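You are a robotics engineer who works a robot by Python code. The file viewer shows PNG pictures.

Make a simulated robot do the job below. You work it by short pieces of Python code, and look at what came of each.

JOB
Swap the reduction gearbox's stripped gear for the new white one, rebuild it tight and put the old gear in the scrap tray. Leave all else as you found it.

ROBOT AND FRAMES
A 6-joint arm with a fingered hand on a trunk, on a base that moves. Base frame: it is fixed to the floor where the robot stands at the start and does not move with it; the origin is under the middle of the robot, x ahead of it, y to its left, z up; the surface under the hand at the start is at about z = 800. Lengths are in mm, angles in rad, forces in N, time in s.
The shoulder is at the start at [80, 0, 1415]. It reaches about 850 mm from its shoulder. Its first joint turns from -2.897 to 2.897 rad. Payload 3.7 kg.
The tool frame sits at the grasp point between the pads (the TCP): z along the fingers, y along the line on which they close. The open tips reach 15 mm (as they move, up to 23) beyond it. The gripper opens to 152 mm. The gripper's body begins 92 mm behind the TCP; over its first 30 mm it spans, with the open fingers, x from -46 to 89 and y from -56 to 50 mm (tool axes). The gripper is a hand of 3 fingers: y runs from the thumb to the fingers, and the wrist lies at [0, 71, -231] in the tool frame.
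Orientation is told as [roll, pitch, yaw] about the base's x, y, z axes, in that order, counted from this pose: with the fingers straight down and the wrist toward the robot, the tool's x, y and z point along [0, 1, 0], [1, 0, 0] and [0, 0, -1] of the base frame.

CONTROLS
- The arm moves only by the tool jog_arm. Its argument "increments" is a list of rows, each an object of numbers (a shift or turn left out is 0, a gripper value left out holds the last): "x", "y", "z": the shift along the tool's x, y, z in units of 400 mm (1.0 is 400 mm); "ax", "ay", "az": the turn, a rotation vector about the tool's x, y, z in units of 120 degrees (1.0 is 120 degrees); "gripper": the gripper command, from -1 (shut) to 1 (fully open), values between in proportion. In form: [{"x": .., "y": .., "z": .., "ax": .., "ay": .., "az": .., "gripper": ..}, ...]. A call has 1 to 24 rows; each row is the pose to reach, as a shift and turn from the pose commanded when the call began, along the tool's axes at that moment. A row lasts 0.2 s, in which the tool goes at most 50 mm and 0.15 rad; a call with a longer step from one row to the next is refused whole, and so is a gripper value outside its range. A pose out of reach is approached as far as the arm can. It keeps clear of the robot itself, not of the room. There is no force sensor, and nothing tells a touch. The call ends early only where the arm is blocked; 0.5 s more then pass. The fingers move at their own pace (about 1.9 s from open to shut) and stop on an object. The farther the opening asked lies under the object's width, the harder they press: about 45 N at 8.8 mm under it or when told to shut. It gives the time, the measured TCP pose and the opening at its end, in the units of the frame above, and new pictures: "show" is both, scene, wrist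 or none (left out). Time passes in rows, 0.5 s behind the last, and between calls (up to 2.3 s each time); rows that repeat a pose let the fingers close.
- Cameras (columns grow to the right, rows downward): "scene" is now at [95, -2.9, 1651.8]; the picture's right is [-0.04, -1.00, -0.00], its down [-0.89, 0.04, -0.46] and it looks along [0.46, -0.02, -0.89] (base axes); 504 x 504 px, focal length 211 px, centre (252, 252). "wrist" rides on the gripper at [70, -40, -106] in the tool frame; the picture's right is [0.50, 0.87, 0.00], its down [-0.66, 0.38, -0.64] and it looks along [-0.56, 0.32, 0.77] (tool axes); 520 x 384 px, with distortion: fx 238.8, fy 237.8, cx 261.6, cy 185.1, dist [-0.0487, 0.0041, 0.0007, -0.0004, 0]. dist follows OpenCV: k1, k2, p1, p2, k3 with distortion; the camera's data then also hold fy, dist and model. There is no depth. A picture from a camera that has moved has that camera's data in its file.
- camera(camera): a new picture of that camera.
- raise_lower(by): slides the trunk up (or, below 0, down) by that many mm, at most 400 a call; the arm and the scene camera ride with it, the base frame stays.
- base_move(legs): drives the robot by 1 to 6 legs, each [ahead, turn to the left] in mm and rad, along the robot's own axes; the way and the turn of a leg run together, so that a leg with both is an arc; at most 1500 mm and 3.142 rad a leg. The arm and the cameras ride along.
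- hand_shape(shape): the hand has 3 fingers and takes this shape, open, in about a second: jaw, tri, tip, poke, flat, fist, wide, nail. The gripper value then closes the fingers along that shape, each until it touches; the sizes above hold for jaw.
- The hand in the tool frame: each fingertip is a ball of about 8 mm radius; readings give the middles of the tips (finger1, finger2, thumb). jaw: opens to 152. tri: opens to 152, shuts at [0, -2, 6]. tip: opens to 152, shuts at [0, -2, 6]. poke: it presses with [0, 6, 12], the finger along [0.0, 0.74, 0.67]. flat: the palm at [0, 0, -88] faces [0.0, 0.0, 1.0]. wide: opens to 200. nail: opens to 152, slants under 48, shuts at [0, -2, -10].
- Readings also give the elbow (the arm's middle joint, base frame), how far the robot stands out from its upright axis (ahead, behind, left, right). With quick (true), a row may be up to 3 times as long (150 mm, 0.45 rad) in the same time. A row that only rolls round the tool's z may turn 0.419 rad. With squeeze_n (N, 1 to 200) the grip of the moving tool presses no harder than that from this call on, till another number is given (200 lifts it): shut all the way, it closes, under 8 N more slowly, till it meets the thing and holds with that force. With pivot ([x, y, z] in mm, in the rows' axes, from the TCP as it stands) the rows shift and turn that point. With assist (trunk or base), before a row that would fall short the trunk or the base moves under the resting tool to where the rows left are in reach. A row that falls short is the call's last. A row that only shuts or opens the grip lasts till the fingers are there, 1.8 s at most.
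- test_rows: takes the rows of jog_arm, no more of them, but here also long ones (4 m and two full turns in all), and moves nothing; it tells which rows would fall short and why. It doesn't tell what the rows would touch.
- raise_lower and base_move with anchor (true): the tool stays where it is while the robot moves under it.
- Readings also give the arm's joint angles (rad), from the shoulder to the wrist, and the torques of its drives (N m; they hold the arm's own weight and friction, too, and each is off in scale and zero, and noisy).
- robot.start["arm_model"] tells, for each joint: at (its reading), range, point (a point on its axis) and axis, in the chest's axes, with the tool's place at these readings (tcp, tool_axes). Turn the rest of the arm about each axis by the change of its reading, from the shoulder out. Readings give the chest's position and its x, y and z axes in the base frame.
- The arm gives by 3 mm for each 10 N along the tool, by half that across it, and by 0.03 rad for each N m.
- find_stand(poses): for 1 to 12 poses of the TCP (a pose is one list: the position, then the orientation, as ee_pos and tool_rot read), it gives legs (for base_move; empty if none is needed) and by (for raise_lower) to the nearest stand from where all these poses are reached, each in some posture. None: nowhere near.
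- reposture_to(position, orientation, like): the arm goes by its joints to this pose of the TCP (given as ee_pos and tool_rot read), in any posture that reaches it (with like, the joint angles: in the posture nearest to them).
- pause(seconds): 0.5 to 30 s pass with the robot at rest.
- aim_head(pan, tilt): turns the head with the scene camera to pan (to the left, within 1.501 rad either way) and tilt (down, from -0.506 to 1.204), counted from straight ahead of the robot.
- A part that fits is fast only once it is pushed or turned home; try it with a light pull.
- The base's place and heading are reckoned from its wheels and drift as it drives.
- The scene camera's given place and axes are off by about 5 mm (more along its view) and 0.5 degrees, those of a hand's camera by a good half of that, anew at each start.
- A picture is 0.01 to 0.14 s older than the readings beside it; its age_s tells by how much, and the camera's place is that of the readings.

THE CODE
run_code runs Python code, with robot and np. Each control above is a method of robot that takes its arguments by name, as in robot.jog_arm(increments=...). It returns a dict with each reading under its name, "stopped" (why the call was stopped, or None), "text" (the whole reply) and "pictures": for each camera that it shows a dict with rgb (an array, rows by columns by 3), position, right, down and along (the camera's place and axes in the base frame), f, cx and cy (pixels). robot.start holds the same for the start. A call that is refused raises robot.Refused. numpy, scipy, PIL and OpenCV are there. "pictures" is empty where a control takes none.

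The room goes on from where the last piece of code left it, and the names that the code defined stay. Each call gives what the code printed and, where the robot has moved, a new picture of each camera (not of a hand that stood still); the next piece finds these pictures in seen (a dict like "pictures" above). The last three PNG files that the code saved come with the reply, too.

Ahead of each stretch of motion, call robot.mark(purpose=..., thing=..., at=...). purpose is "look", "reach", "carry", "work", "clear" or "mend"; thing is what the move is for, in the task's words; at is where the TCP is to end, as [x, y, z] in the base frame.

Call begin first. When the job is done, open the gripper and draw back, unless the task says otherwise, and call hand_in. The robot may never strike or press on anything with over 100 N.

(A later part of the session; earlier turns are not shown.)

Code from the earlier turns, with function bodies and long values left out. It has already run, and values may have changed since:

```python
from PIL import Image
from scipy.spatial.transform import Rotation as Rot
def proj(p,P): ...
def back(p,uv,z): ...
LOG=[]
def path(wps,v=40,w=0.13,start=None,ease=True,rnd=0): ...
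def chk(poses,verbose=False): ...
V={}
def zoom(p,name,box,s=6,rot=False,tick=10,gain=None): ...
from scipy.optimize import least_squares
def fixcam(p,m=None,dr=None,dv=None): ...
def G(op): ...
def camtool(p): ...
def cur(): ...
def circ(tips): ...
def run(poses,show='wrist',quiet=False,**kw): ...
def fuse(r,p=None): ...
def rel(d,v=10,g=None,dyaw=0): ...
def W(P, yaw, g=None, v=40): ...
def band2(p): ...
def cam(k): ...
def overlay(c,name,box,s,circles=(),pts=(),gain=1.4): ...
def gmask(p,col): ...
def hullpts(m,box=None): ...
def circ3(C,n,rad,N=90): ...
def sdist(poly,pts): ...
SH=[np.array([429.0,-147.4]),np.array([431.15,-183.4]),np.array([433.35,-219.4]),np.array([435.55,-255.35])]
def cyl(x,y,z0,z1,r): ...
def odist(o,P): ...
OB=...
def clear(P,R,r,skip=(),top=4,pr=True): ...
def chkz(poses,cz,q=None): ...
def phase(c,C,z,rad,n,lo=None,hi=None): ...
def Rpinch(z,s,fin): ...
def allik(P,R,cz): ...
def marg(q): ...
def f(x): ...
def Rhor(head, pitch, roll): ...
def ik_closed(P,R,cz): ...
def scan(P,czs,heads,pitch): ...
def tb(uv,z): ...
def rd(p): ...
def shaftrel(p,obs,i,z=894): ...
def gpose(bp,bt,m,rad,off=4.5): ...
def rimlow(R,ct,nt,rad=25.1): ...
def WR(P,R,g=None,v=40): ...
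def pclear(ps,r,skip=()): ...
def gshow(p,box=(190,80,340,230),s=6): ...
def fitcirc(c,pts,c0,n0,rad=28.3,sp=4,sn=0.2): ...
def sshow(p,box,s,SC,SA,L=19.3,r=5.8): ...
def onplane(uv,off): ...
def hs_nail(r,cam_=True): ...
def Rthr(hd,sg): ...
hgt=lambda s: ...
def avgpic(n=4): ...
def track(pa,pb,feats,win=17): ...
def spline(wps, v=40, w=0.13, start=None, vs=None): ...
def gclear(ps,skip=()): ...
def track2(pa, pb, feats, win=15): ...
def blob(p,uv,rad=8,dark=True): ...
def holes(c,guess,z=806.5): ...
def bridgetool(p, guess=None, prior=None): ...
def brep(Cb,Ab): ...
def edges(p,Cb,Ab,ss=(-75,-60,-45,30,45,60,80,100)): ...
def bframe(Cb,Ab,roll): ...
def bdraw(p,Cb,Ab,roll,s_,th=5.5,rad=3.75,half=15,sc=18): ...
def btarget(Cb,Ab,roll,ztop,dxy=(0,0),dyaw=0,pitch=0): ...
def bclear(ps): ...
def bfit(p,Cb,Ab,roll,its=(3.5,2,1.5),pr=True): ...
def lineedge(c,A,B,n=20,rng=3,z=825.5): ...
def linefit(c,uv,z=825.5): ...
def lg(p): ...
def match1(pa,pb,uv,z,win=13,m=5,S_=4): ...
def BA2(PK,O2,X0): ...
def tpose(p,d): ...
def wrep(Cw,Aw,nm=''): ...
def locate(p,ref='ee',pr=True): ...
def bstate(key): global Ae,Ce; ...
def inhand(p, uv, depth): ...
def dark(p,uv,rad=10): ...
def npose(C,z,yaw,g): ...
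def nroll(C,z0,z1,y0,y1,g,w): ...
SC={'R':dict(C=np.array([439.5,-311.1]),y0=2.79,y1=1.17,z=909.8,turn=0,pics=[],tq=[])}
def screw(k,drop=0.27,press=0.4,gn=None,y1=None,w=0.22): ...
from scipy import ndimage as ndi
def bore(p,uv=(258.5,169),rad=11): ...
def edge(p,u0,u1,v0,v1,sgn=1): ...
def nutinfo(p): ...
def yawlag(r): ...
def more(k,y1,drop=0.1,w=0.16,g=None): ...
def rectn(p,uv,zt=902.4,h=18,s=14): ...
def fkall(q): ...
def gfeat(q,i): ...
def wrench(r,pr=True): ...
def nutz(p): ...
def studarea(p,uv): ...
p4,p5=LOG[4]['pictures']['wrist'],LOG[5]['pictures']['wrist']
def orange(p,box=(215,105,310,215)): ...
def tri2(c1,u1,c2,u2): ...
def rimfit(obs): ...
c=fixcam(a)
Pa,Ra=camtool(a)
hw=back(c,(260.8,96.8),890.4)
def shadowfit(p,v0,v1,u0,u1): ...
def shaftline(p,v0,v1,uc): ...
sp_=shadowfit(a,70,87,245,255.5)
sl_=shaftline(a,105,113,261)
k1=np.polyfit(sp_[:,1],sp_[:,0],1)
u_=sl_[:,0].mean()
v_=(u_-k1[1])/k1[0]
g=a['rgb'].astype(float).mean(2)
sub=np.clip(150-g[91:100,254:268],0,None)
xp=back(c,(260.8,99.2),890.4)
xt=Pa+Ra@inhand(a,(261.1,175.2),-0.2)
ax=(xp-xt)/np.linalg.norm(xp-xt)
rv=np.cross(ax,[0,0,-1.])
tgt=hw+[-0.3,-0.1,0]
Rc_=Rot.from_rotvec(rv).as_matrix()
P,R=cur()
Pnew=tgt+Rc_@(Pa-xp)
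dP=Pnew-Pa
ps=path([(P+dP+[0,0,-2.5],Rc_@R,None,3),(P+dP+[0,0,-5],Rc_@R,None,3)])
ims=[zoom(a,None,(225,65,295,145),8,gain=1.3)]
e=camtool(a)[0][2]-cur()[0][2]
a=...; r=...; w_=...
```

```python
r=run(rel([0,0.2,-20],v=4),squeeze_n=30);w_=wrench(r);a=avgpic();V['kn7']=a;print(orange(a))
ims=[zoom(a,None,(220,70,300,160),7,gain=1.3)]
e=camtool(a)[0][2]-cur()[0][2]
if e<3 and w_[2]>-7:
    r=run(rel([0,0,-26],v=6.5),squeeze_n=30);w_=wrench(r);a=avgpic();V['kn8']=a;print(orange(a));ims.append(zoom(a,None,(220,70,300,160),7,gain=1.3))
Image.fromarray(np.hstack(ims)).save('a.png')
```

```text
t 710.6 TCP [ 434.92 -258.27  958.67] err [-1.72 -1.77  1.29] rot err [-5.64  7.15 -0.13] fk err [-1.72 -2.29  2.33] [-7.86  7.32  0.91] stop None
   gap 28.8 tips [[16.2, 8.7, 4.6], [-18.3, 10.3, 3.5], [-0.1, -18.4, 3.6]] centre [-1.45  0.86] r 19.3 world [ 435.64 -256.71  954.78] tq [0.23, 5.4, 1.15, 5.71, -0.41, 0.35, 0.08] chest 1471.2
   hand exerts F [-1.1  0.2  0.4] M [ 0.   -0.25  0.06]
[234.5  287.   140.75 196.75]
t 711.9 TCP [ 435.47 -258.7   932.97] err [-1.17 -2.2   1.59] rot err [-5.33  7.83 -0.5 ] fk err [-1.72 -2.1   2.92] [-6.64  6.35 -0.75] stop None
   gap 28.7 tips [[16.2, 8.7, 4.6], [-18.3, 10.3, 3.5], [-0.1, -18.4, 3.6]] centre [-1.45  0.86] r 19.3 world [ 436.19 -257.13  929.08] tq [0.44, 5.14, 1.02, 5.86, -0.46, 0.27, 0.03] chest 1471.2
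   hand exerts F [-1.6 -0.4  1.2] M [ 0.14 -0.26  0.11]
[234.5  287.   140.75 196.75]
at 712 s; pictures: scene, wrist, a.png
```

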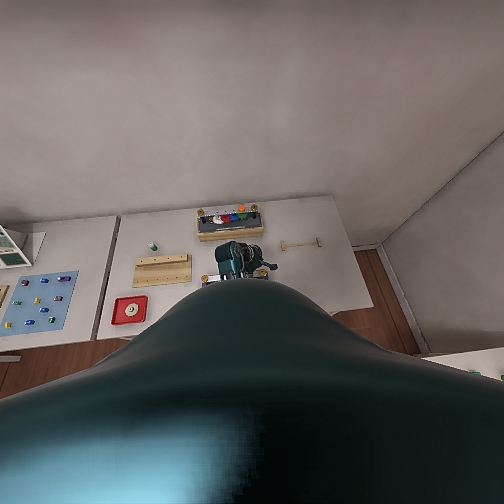

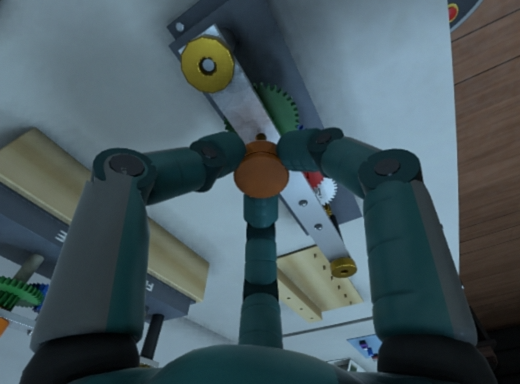

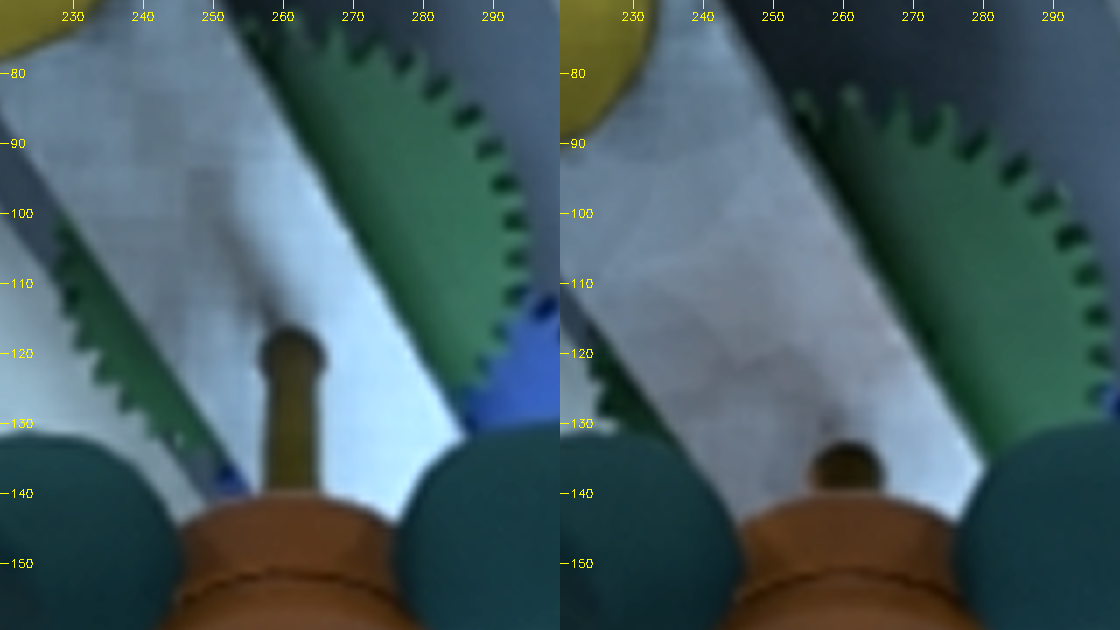

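```python
r=run(rel([0,0,-11],v=2.8),squeeze_n=30);w_=wrench(r);a=avgpic();V['kn9']=a;print(orange(a))
Image.fromarray(np.hstack([zoom(a,None,(180,40,340,230),4.5,gain=1.3),zoom(V['i'],None,(180,40,340,230),4.5,gain=1.3)])).save('a.png')
```

```text
t 713.2 TCP [ 435.48 -257.62  922.9 ] err [-1.16 -1.12  2.52] rot err [-5.86  7.17 -0.99] fk err [-1.88 -2.03  2.48] [-6.43  6.99  0.22] stop None
   gap 28.7 tips [[16.2, 8.7, 4.6], [-18.3, 10.3, 3.5], [-0.1, -18.4, 3.6]] centre [-1.45  0.86] r 19.3 world [ 436.2  -256.06  919.01] tq [0.5, 5.25, 1.17, 5.49, -0.48, 0.26, 0.04] chest 1471.2
   hand exerts F [-0.6 -0.5  0.1] M [ 0.08 -0.1   0.05]
[234.75 287.25 141.   196.75]
at 713 s; pictures: scene, wrist, a.png
```

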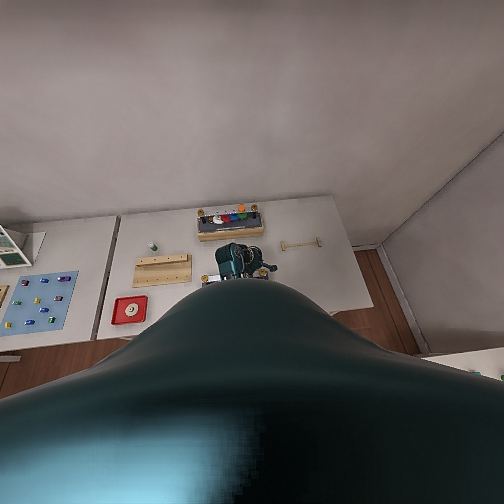

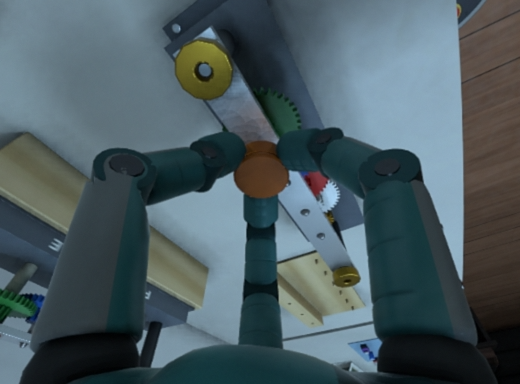

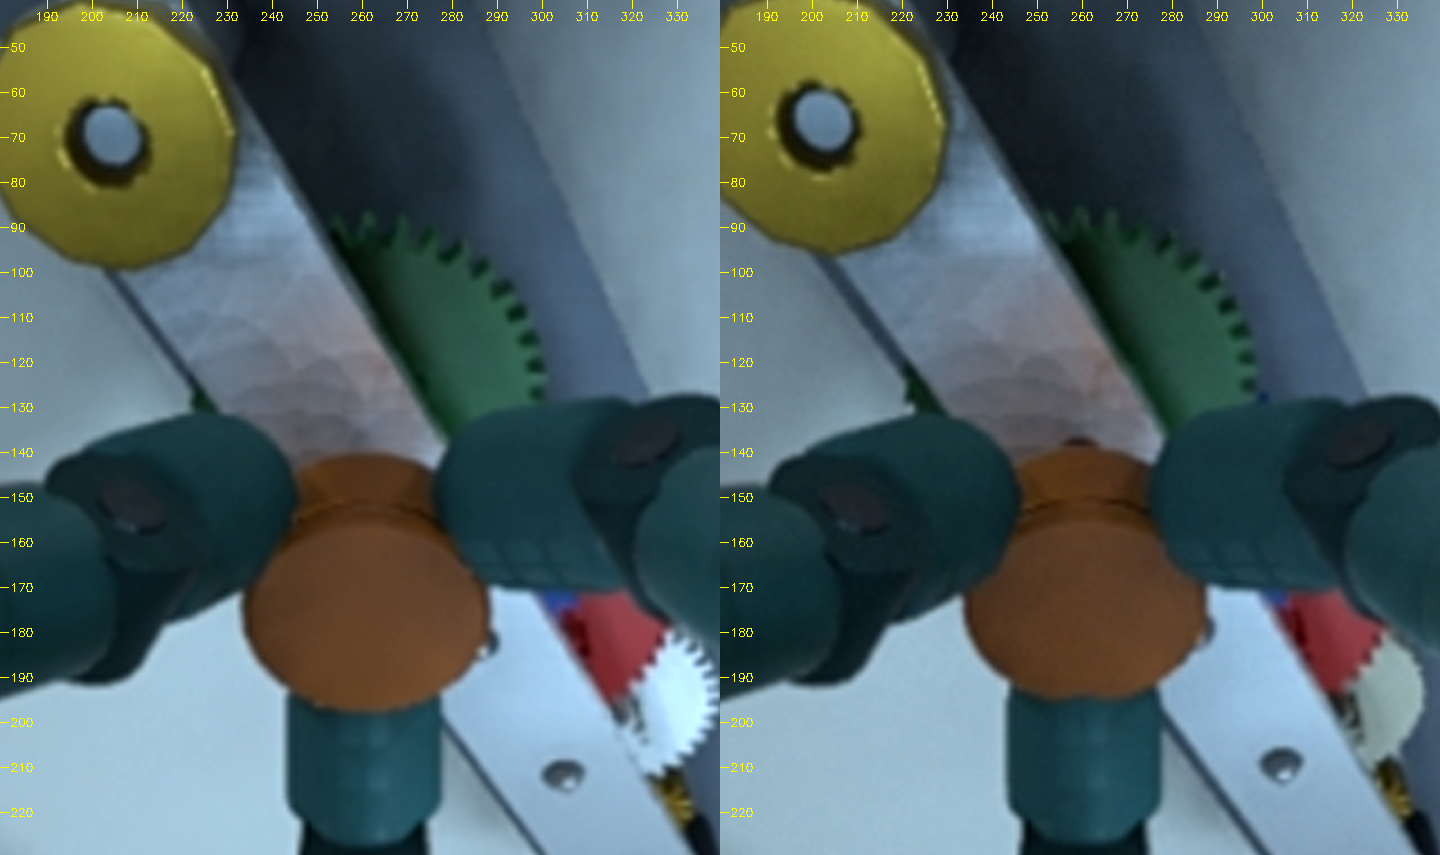

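```python
r=run(rel([0,0,-12.5],v=3.2),squeeze_n=30);w_=wrench(r);a=avgpic();V['kn10']=a;print(orange(a))
ims=[zoom(a,None,(180,40,340,230),3,gain=1.3)]
if w_[2]>-8:
    robot.mark(purpose='work',thing='output shaft with the orange knob',at=[435.6,-257.8,907])
    r=run(rel([0,0,-5],v=1.7),squeeze_n=30);w_=wrench(r);a=avgpic();V['kn11']=a;print(orange(a));ims.append(zoom(a,None,(180,40,340,230),3,gain=1.3))
ims.append(zoom(p5,None,(180,40,340,230),3,gain=1.3))
Image.fromarray(np.hstack(ims)).save('a.png')
```

```text
t 714.5 TCP [ 434.72 -258.3   910.15] err [-1.92 -1.79  2.28] rot err [-6.19  7.88 -0.57] fk err [-1.84 -1.57  2.33] [-6.88  5.81  0.57] stop None
   gap 28.7 tips [[16.2, 8.7, 4.6], [-18.3, 10.3, 3.5], [-0.1, -18.4, 3.6]] centre [-1.45  0.86] r 19.3 world [ 435.44 -256.73  906.27] tq [0.58, 4.96, 1.06, 5.35, -0.52, 0.3, 0.03] chest 1471.2
   hand exerts F [-0.6 -0.8 -0.5] M [ 0.1  -0.17  0.1 ]
[234.5  287.25 140.25 196.5 ]
t 715.6 TCP [ 435.57 -257.73  904.24] err [-1.07 -1.23  1.36] rot err [-7.81  7.39 -0.62] fk err [-1.61 -1.71  2.89] [-7.59  5.53  0.61] stop None
   gap 28.5 tips [[16.2, 8.7, 4.6], [-17.1, 10.0, 3.8], [-0.1, -18.4, 3.6]] centre [-0.8   0.47] r 18.9 world [ 435.96 -256.86  900.25] tq [0.26, 5.46, 1.13, 5.57, -0.44, 0.23, 0.07] chest 1471.2
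   hand exerts F [-0.5  0.3  0.7] M [-0.01 -0.07  0.01]
[234.25 287.25 140.25 196.5 ]
at 716 s; pictures: scene, wrist, a.png
```

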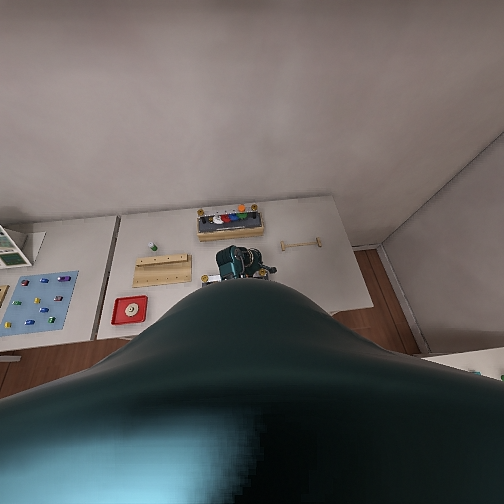

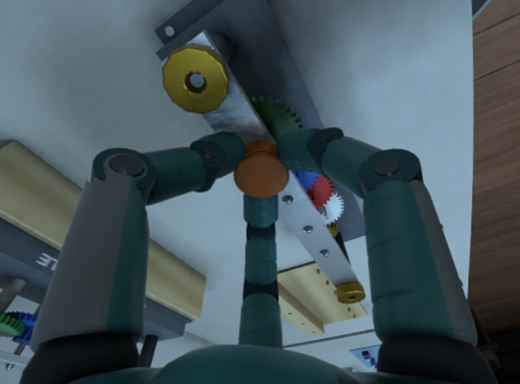

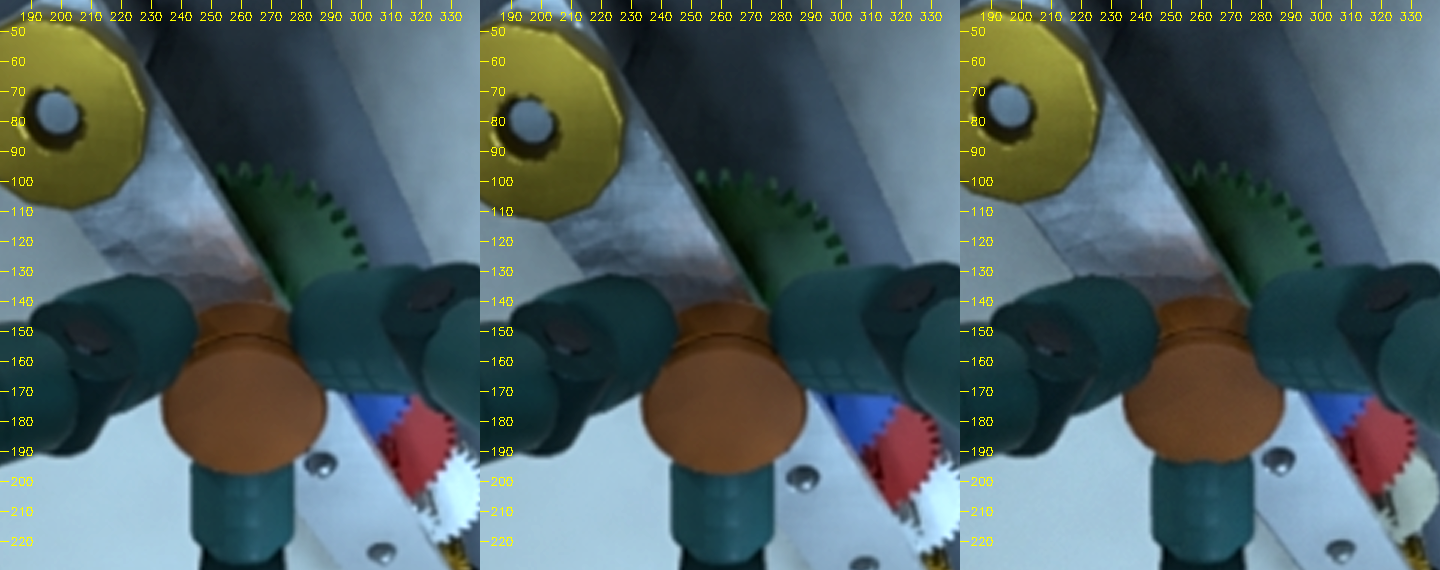

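```python
P5=dict(p5);P5=fuse(LOG[5],p5) 
FO=[((196.5,75.5),900),((286.3,193),892),((306.7,223),892),((167,31),806),((348,287),900)]
Image.fromarray(np.hstack([p5['rgb'],a['rgb']])).resize((1560,576),Image.BICUBIC).save('a.png')
Pn,Rn,cn,dbg=track2(P5,a,FO);print(Pn,camtool(P5)[0],dbg)
def knobtop(c,u,v_far,w=None):
    # far rim pixel and lateral extremes, radius 14.9
    pass
t=np.linspace(0,2*np.pi,361)
def ktop(c,l,rr,tp,bt,xy=None,Rk=14.9):
    def f(x):
        uv=proj(c,np.c_[x[0]+Rk*np.cos(t),x[1]+Rk*np.sin(t),np.full_like(t,x[2])]);o=[uv[:,0].min()-l,uv[:,0].max()-rr,uv[:,1].min()-tp,uv[:,1].max()-bt]
        if xy is not None:o+=list((x[:2]-xy)/0.4*0.3)
        return o
    s=least_squares(f,[436,-256,906]);return s.x,s.fun.round(2)
Image.fromarray(np.hstack([zoom(p5,None,(225,130,295,205),10,gain=1.7,tick=5),zoom(a,None,(225,130,295,205),10,gain=1.7,tick=5)])).save('b.png')
```

```text
[ 435.66 -257.59  903.78] [ 435.16 -256.31  908.75] ([0.96, 0.97, 0.98, 1.0, 0.97], [[-0.1, 0.1], [0.3, -0.2], [0.0, -0.1], [-0.1, 0.1], [-0.1, 0.2]])
at 716 s; pictures: a.png, b.png
```

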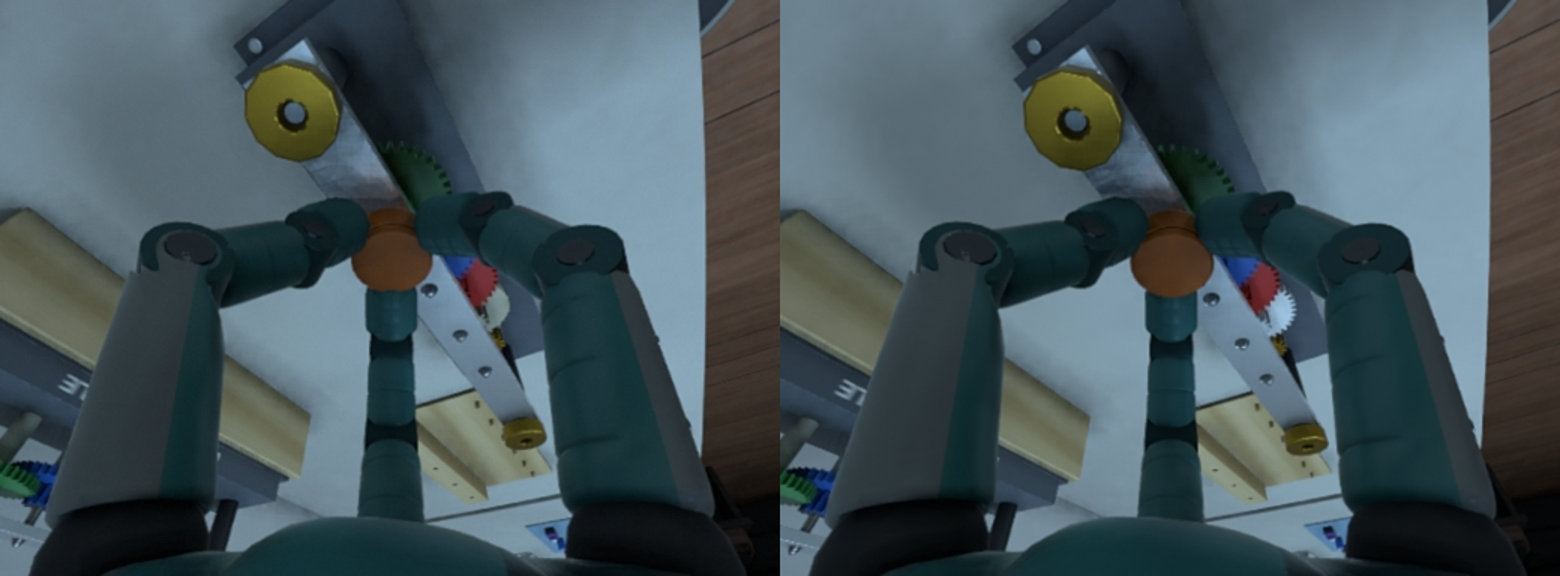

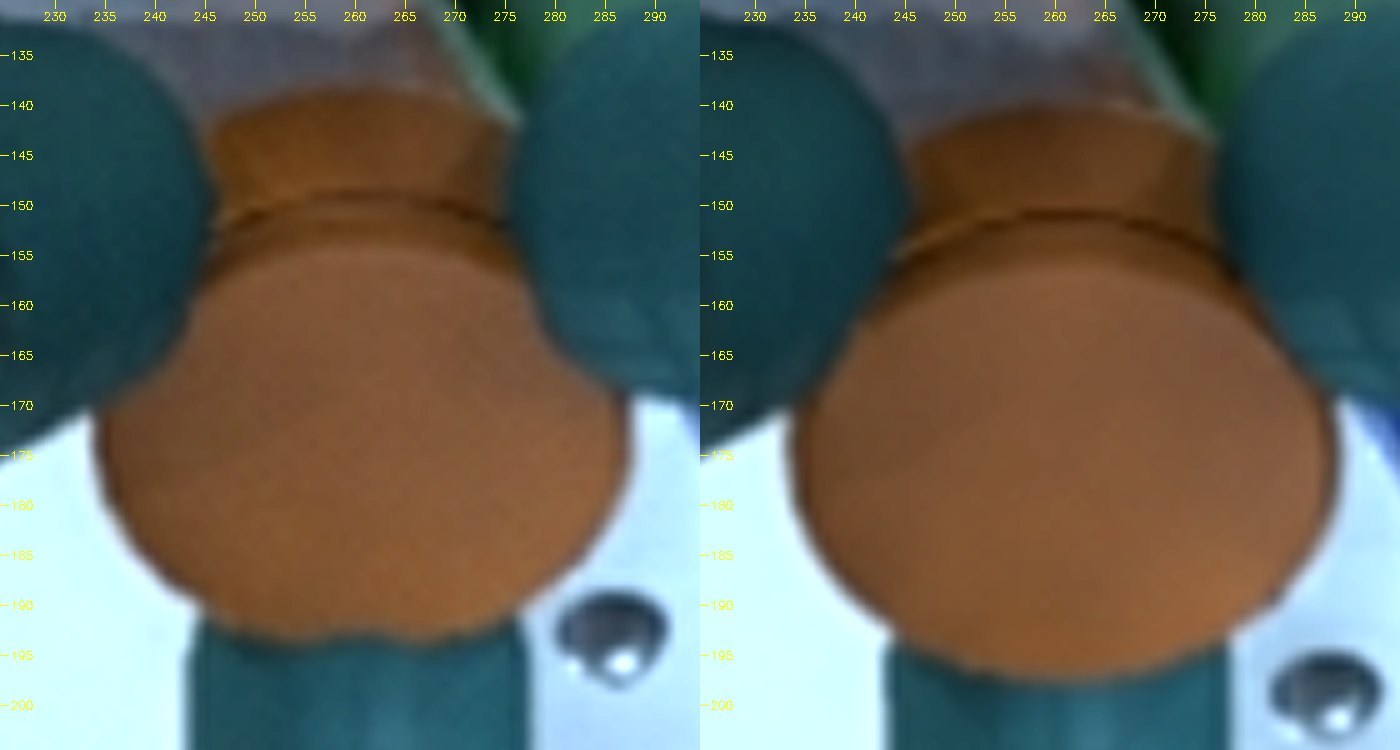

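```python
P4=fuse(LOG[4],p4);P4p,P4r,c4,dbg=track2(P5,P4,FO);print(P4p,dbg)
print('now',ktop(cn,233.2,288.6,156,197.8))
print('p5',ktop(fixcam(P5),233.8,287.8,153.7,194.5))
zoom(p4,'a.png',(222,130,292,205),10,gain=1.7,tick=5);
p3=fuse(LOG[3],LOG[3]['pictures']['wrist']);zoom(p3,'b.png',(215,95,305,185),9,gain=1.7,tick=5);
```

```text
[ 433.85 -257.23  907.14] ([0.99, 0.97, 0.99, 0.99, 0.98], [[-0.0, -0.0], [-0.1, 0.0], [-0.0, 0.1], [0.1, -0.0], [0.0, -0.1]])
now (array([ 437.02, -253.76,  904.95]), array([ 0.31, -0.31, -0.37,  0.43]))
p5 (array([ 437.18, -251.34,  905.65]), array([ 0.45, -0.45, -0.53,  0.61]))
at 716 s; pictures: a.png, b.png
```

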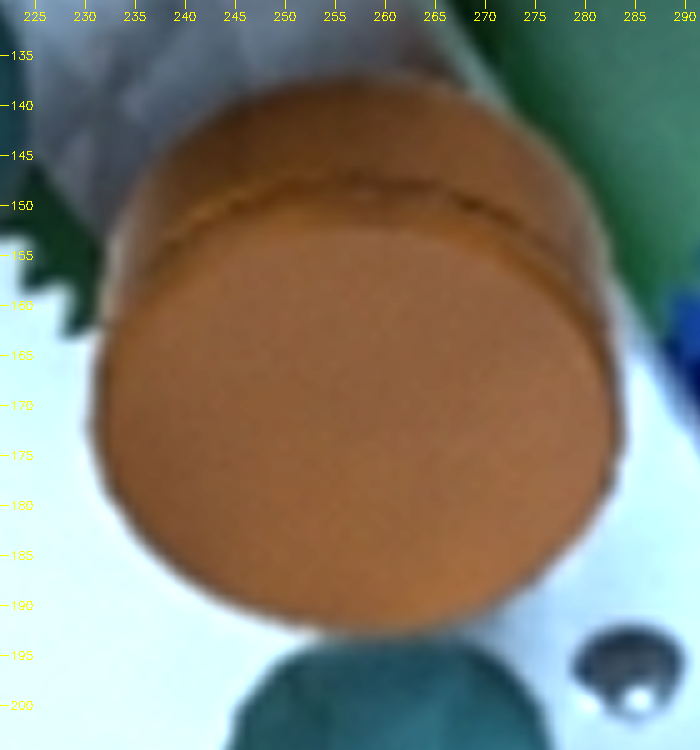

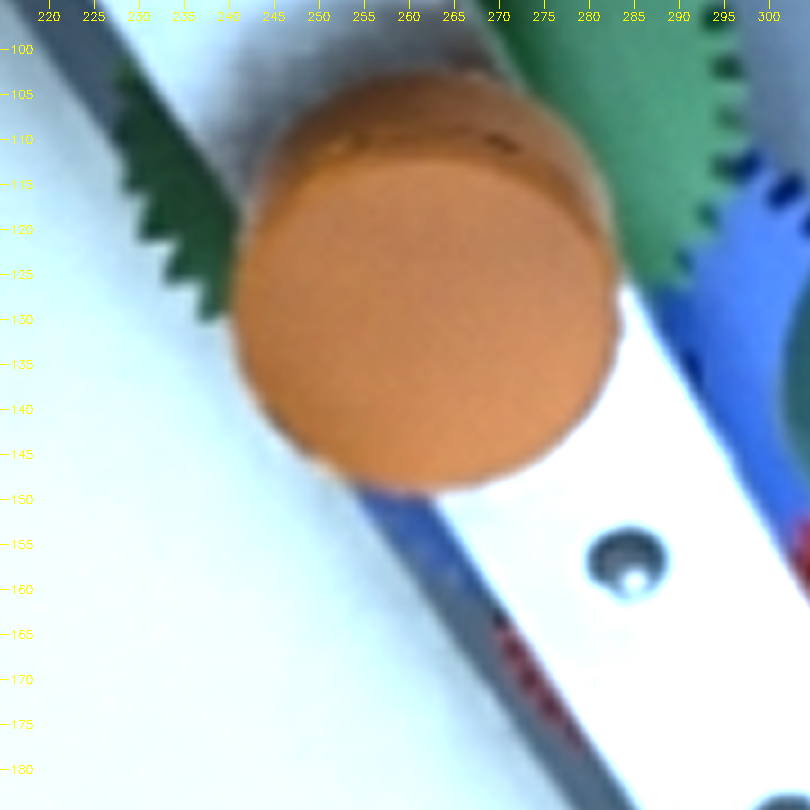

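```python
s3=back(fixcam(P5),(285.7,192.8),890.4);axy=s3[:2]+(np.array(SH[3])-np.array(SH[2]));print(s3,axy)
for k,c_,e in (('p4',c4,(230.5,284,152,193)),('p5',fixcam(P5),(233.8,287.8,153.7,194.5)),('now',cn,(233.2,288.6,156,197.8))):
    print(k,'free',ktop(c_,*e)[0],'on axis',ktop(c_,*e,xy=axy))
```

```text
[ 434.   -219.87  890.4 ] [ 436.2  -255.82]
p4 free [ 437.6  -253.2   902.51] on axis (array([ 436.76, -254.78,  904.85]), array([-0.16,  0.18, -1.07,  0.92,  0.42,  0.78]))
p5 free [ 437.18 -251.34  905.65] on axis (array([ 436.06, -253.75,  909.02]), array([-0.59,  0.27, -1.39,  1.15, -0.1 ,  1.56]))
now free [ 437.02 -253.76  904.95] on axis (array([ 436.45, -254.94,  906.55]), array([-0.16,  0.11, -0.8 ,  0.7 ,  0.18,  0.66]))
at 716 s; pictures: none, as the robot has not moved
```

```python
robot.mark(purpose='clear',thing='output shaft with the orange knob',at=[435.6,-257.8,908])
P,R=cur()
r=run([(P,R,G(44))],squeeze_n=30,quiet=True,show='none');print(circ(r['fingertips']))
r=run([(P+[0,0,1.5],R,G(44)),(P+[0,0,3.5],R,G(44))],squeeze_n=200);wrench(r);a=avgpic();V['kn12']=a
Pn,Rn,cn,dbg=track2(P5,a,FO);print(Pn,dbg[0],orange(a))
Image.fromarray(np.hstack([zoom(p4,None,(222,130,294,205),10,gain=1.7,tick=5),zoom(a,None,(222,130,294,205),10,gain=1.7,tick=5)])).save('a.png')
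```

```text
(array([-0.71,  0.05]), np.float64(29.17323862849717))
t 717.6 TCP [ 434.62 -258.93  908.04] err [-2.03 -2.43  1.66] rot err [-5.96  7.22 -0.91] fk err [-1.31 -2.13  3.1 ] [-6.85  4.16  0.67] stop None
   gap 44.4 tips [[24.3, 15.7, 5.8], [-26.0, 14.6, 6.0], [0.2, -29.3, 5.6]] centre [-0.52  0.04] r 29.3 world [ 435.02 -258.55  902.24] tq [0.96, 5.21, 0.95, 5.54, -0.39, 0.18, 0.0] chest 1471.2
   hand exerts F [-0.6 -1.7  0.7] M [0.45 0.   0.12]
[ 435.46 -258.23  907.24] [0.96, 0.95, 0.99, 0.99, 0.98] [236.5  287.25 137.25 192.  ]
at 718 s; pictures: scene, wrist, a.png
```

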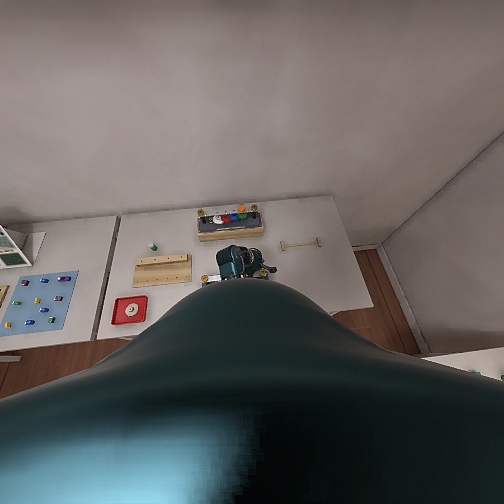

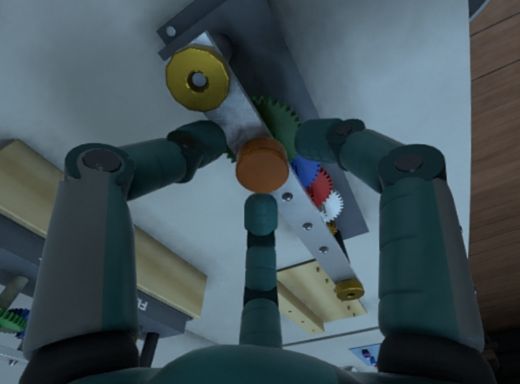

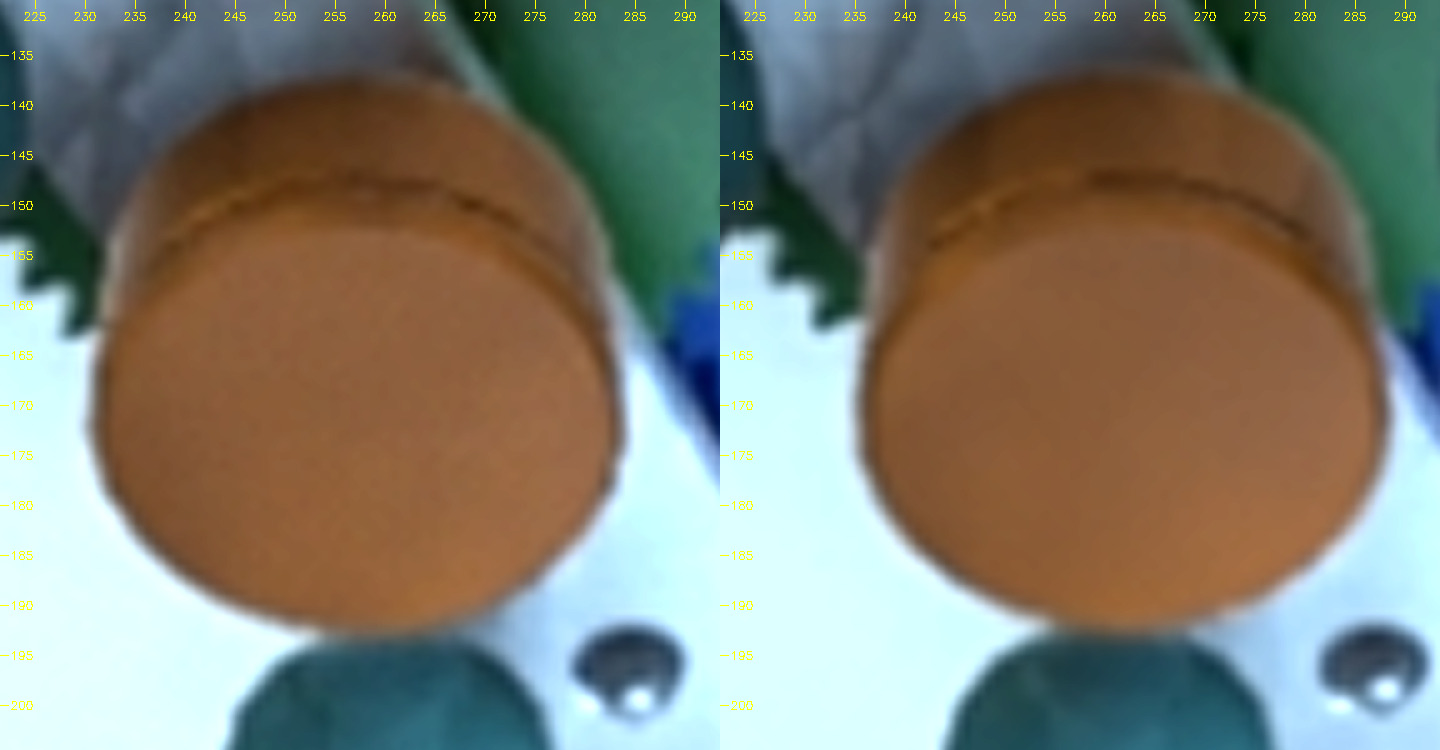

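```python
OB['knob']=('c',435.7,-255.4,888,905,15);OB.pop('knobshaft',None)
robot.mark(purpose='clear',thing='reduction gearbox',at=[425,-205,1015])
wps=[W([435,-258,930],2.16,G(46),14),W([432,-245,975],1.95,G(100),28),W([425,-205,1015],1.6,1.0,12)]
ps=spline(wps,vs=[8,16,30,10],w=0.12)
print(len(ps),chk(ps)[:2],pclear(ps[:2],30,skip=('table',)),pclear(ps[3:],60,skip=('table',)))
r=run(ps,squeeze_n=200,show='both');a=avgpic();V['end']=a
zoom(a,'a.png',(80,0,480,230),3.6,gain=1.5,tick=0)
sc=robot.camera(camera='scene')['pictures']['scene'];zoom(sc,'b.png',(90,180,390,345),5,gain=1.15,tick=0);
```

```text
8 ([5, 6, 7], np.float64(0.14)) (0, (3.4, 'knob', 'f20.0.0')) (0, (50.6, 'nutR', 'th0.0.0'))
t 719.4 TCP [ 431.29 -227.03  999.42] err [  3.89 -24.33 -14.98] rot err [ -5.44  -2.42 153.16] fk err [  3.12 -23.69 -14.47] [ -5.34  -2.69 152.23] stop None
   gap 106.7 tips [[54.9, 31.9, 7.3], [-55.1, 31.7, 6.2], [0.2, -64.8, 6.4]] centre [-0.04 -0.84] r 64.0 world [ 431.52 -227.86  992.79] tq [0.79, 6.58, 0.71, 4.79, -0.33, 0.23, -0.03] chest 1471.2
at 720 s; pictures: scene, wrist, a.png, b.png
```

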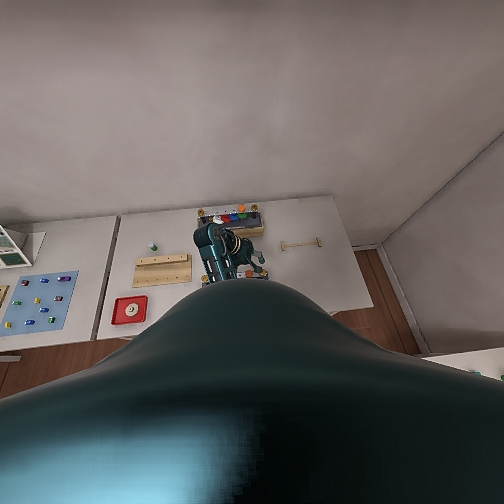

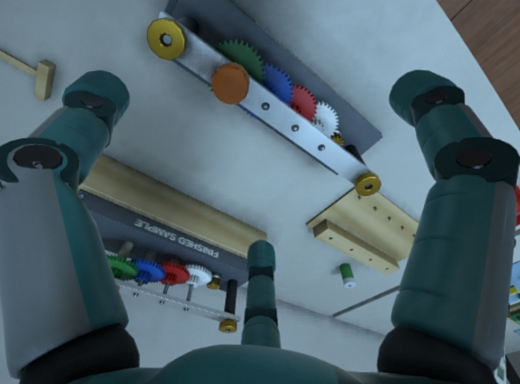

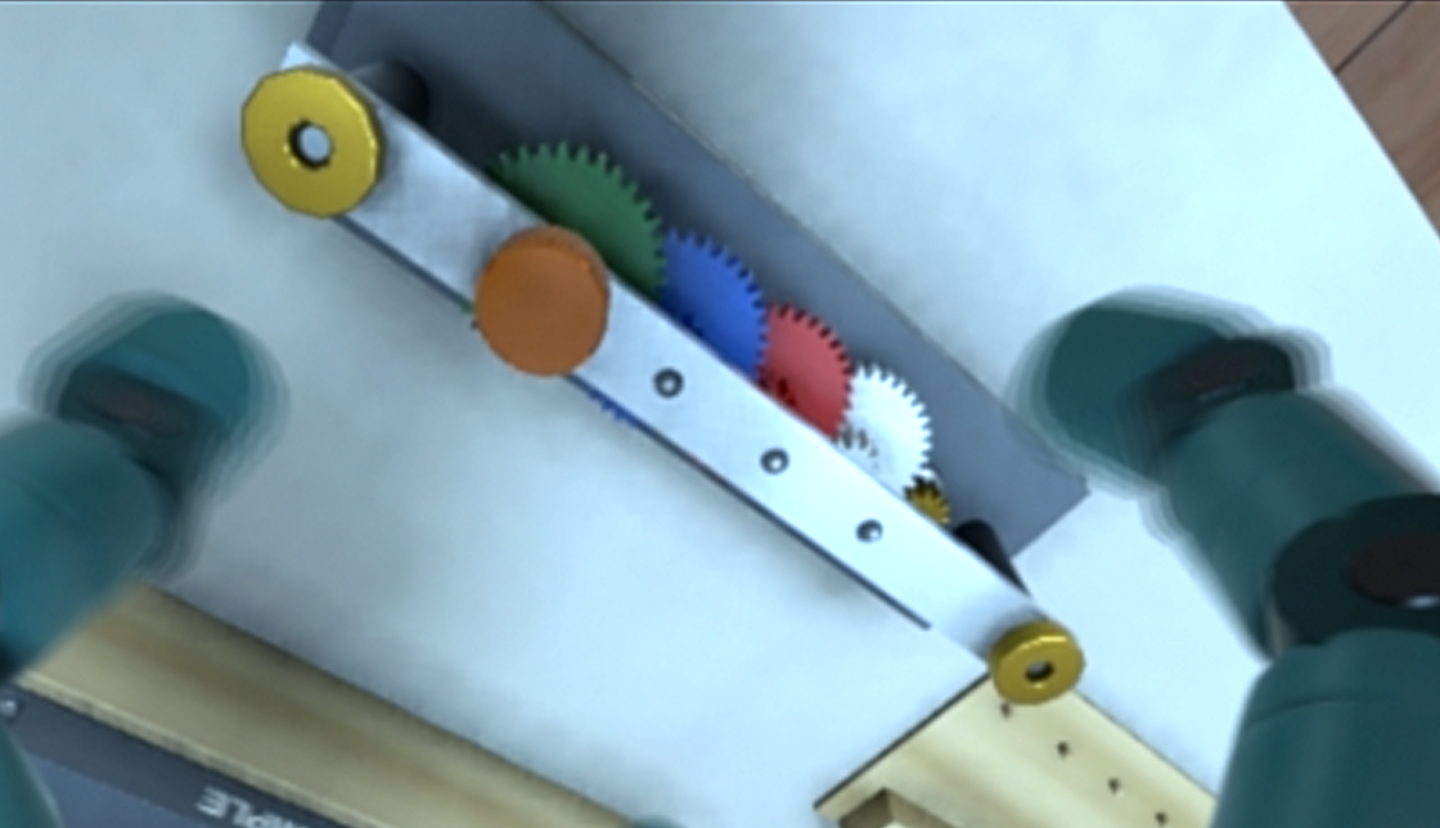

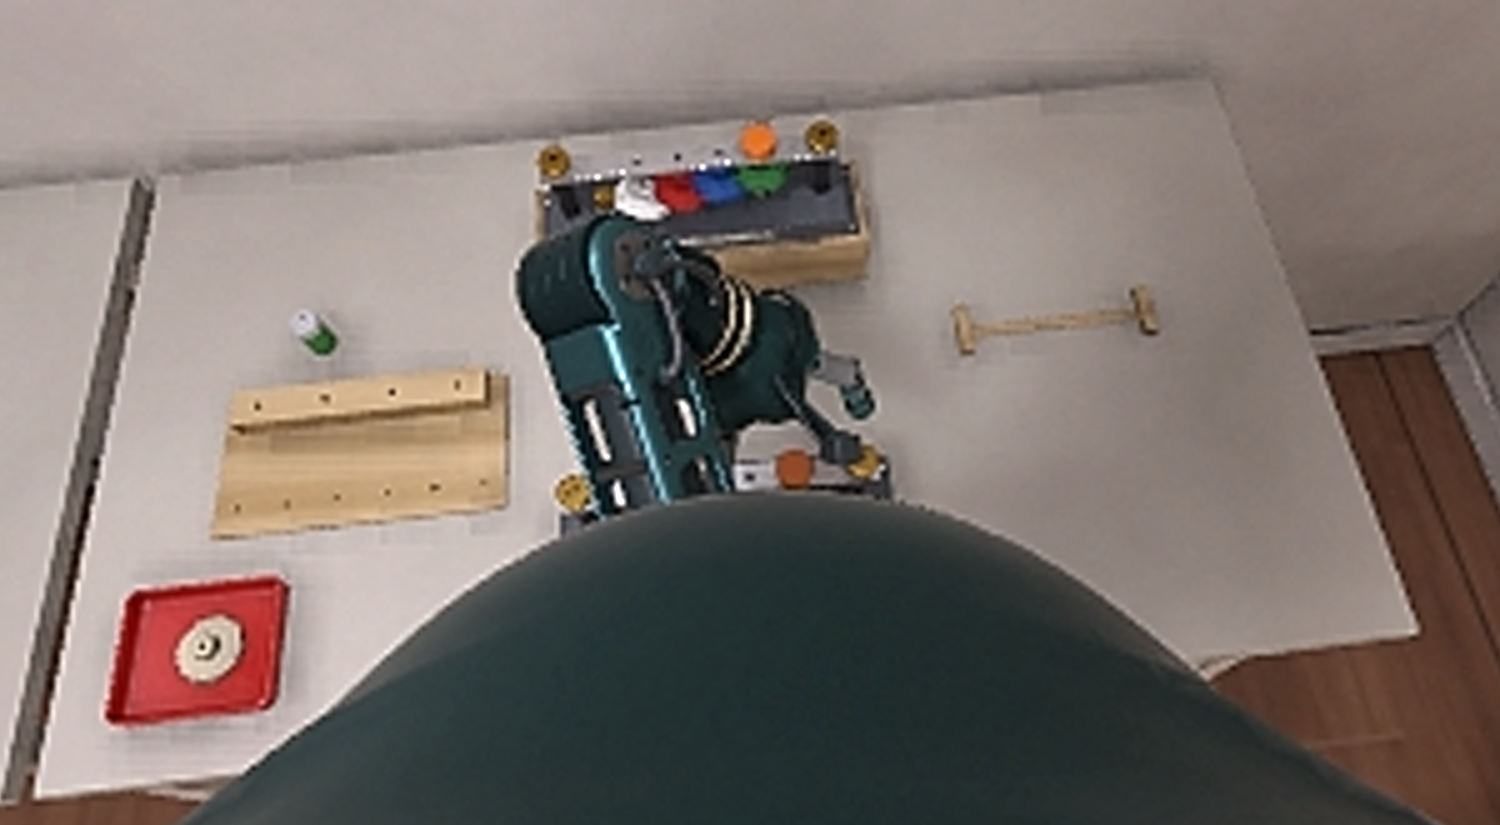

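```python
a=robot.camera(camera='wrist')['pictures']['wrist'];sc=robot.camera(camera='scene')['pictures']['scene']
s0=V['f']['scene'];print(s0['position'],sc['position'])
Image.fromarray(np.vstack([zoom(s0,None,(0,170,400,350),3.6,gain=1.15,tick=0),zoom(sc,None,(0,170,400,350),3.6,gain=1.15,tick=0)])).save('a.png')
Image.fromarray(np.vstack([zoom(V['z'],None,(290,85,520,185),6,gain=1.6,tick=0),zoom(SC['R']['pics'][15],None,(290,85,520,185),6,gain=1.6,tick=0)])).save('b.png')
Image.fromarray(np.hstack([zoom(V['s'],None,(60,0,280,140),3.5,gain=1.6,tick=0),zoom(V['nl12'],None,(60,0,280,140),3.5,gain=1.6,tick=0)])).save('c.png')
```

```text
[ 122.8 -254.6 1706.8] [ 122.8 -254.5 1708. ]
at 720 s; pictures: a.png, b.png, c.png
```

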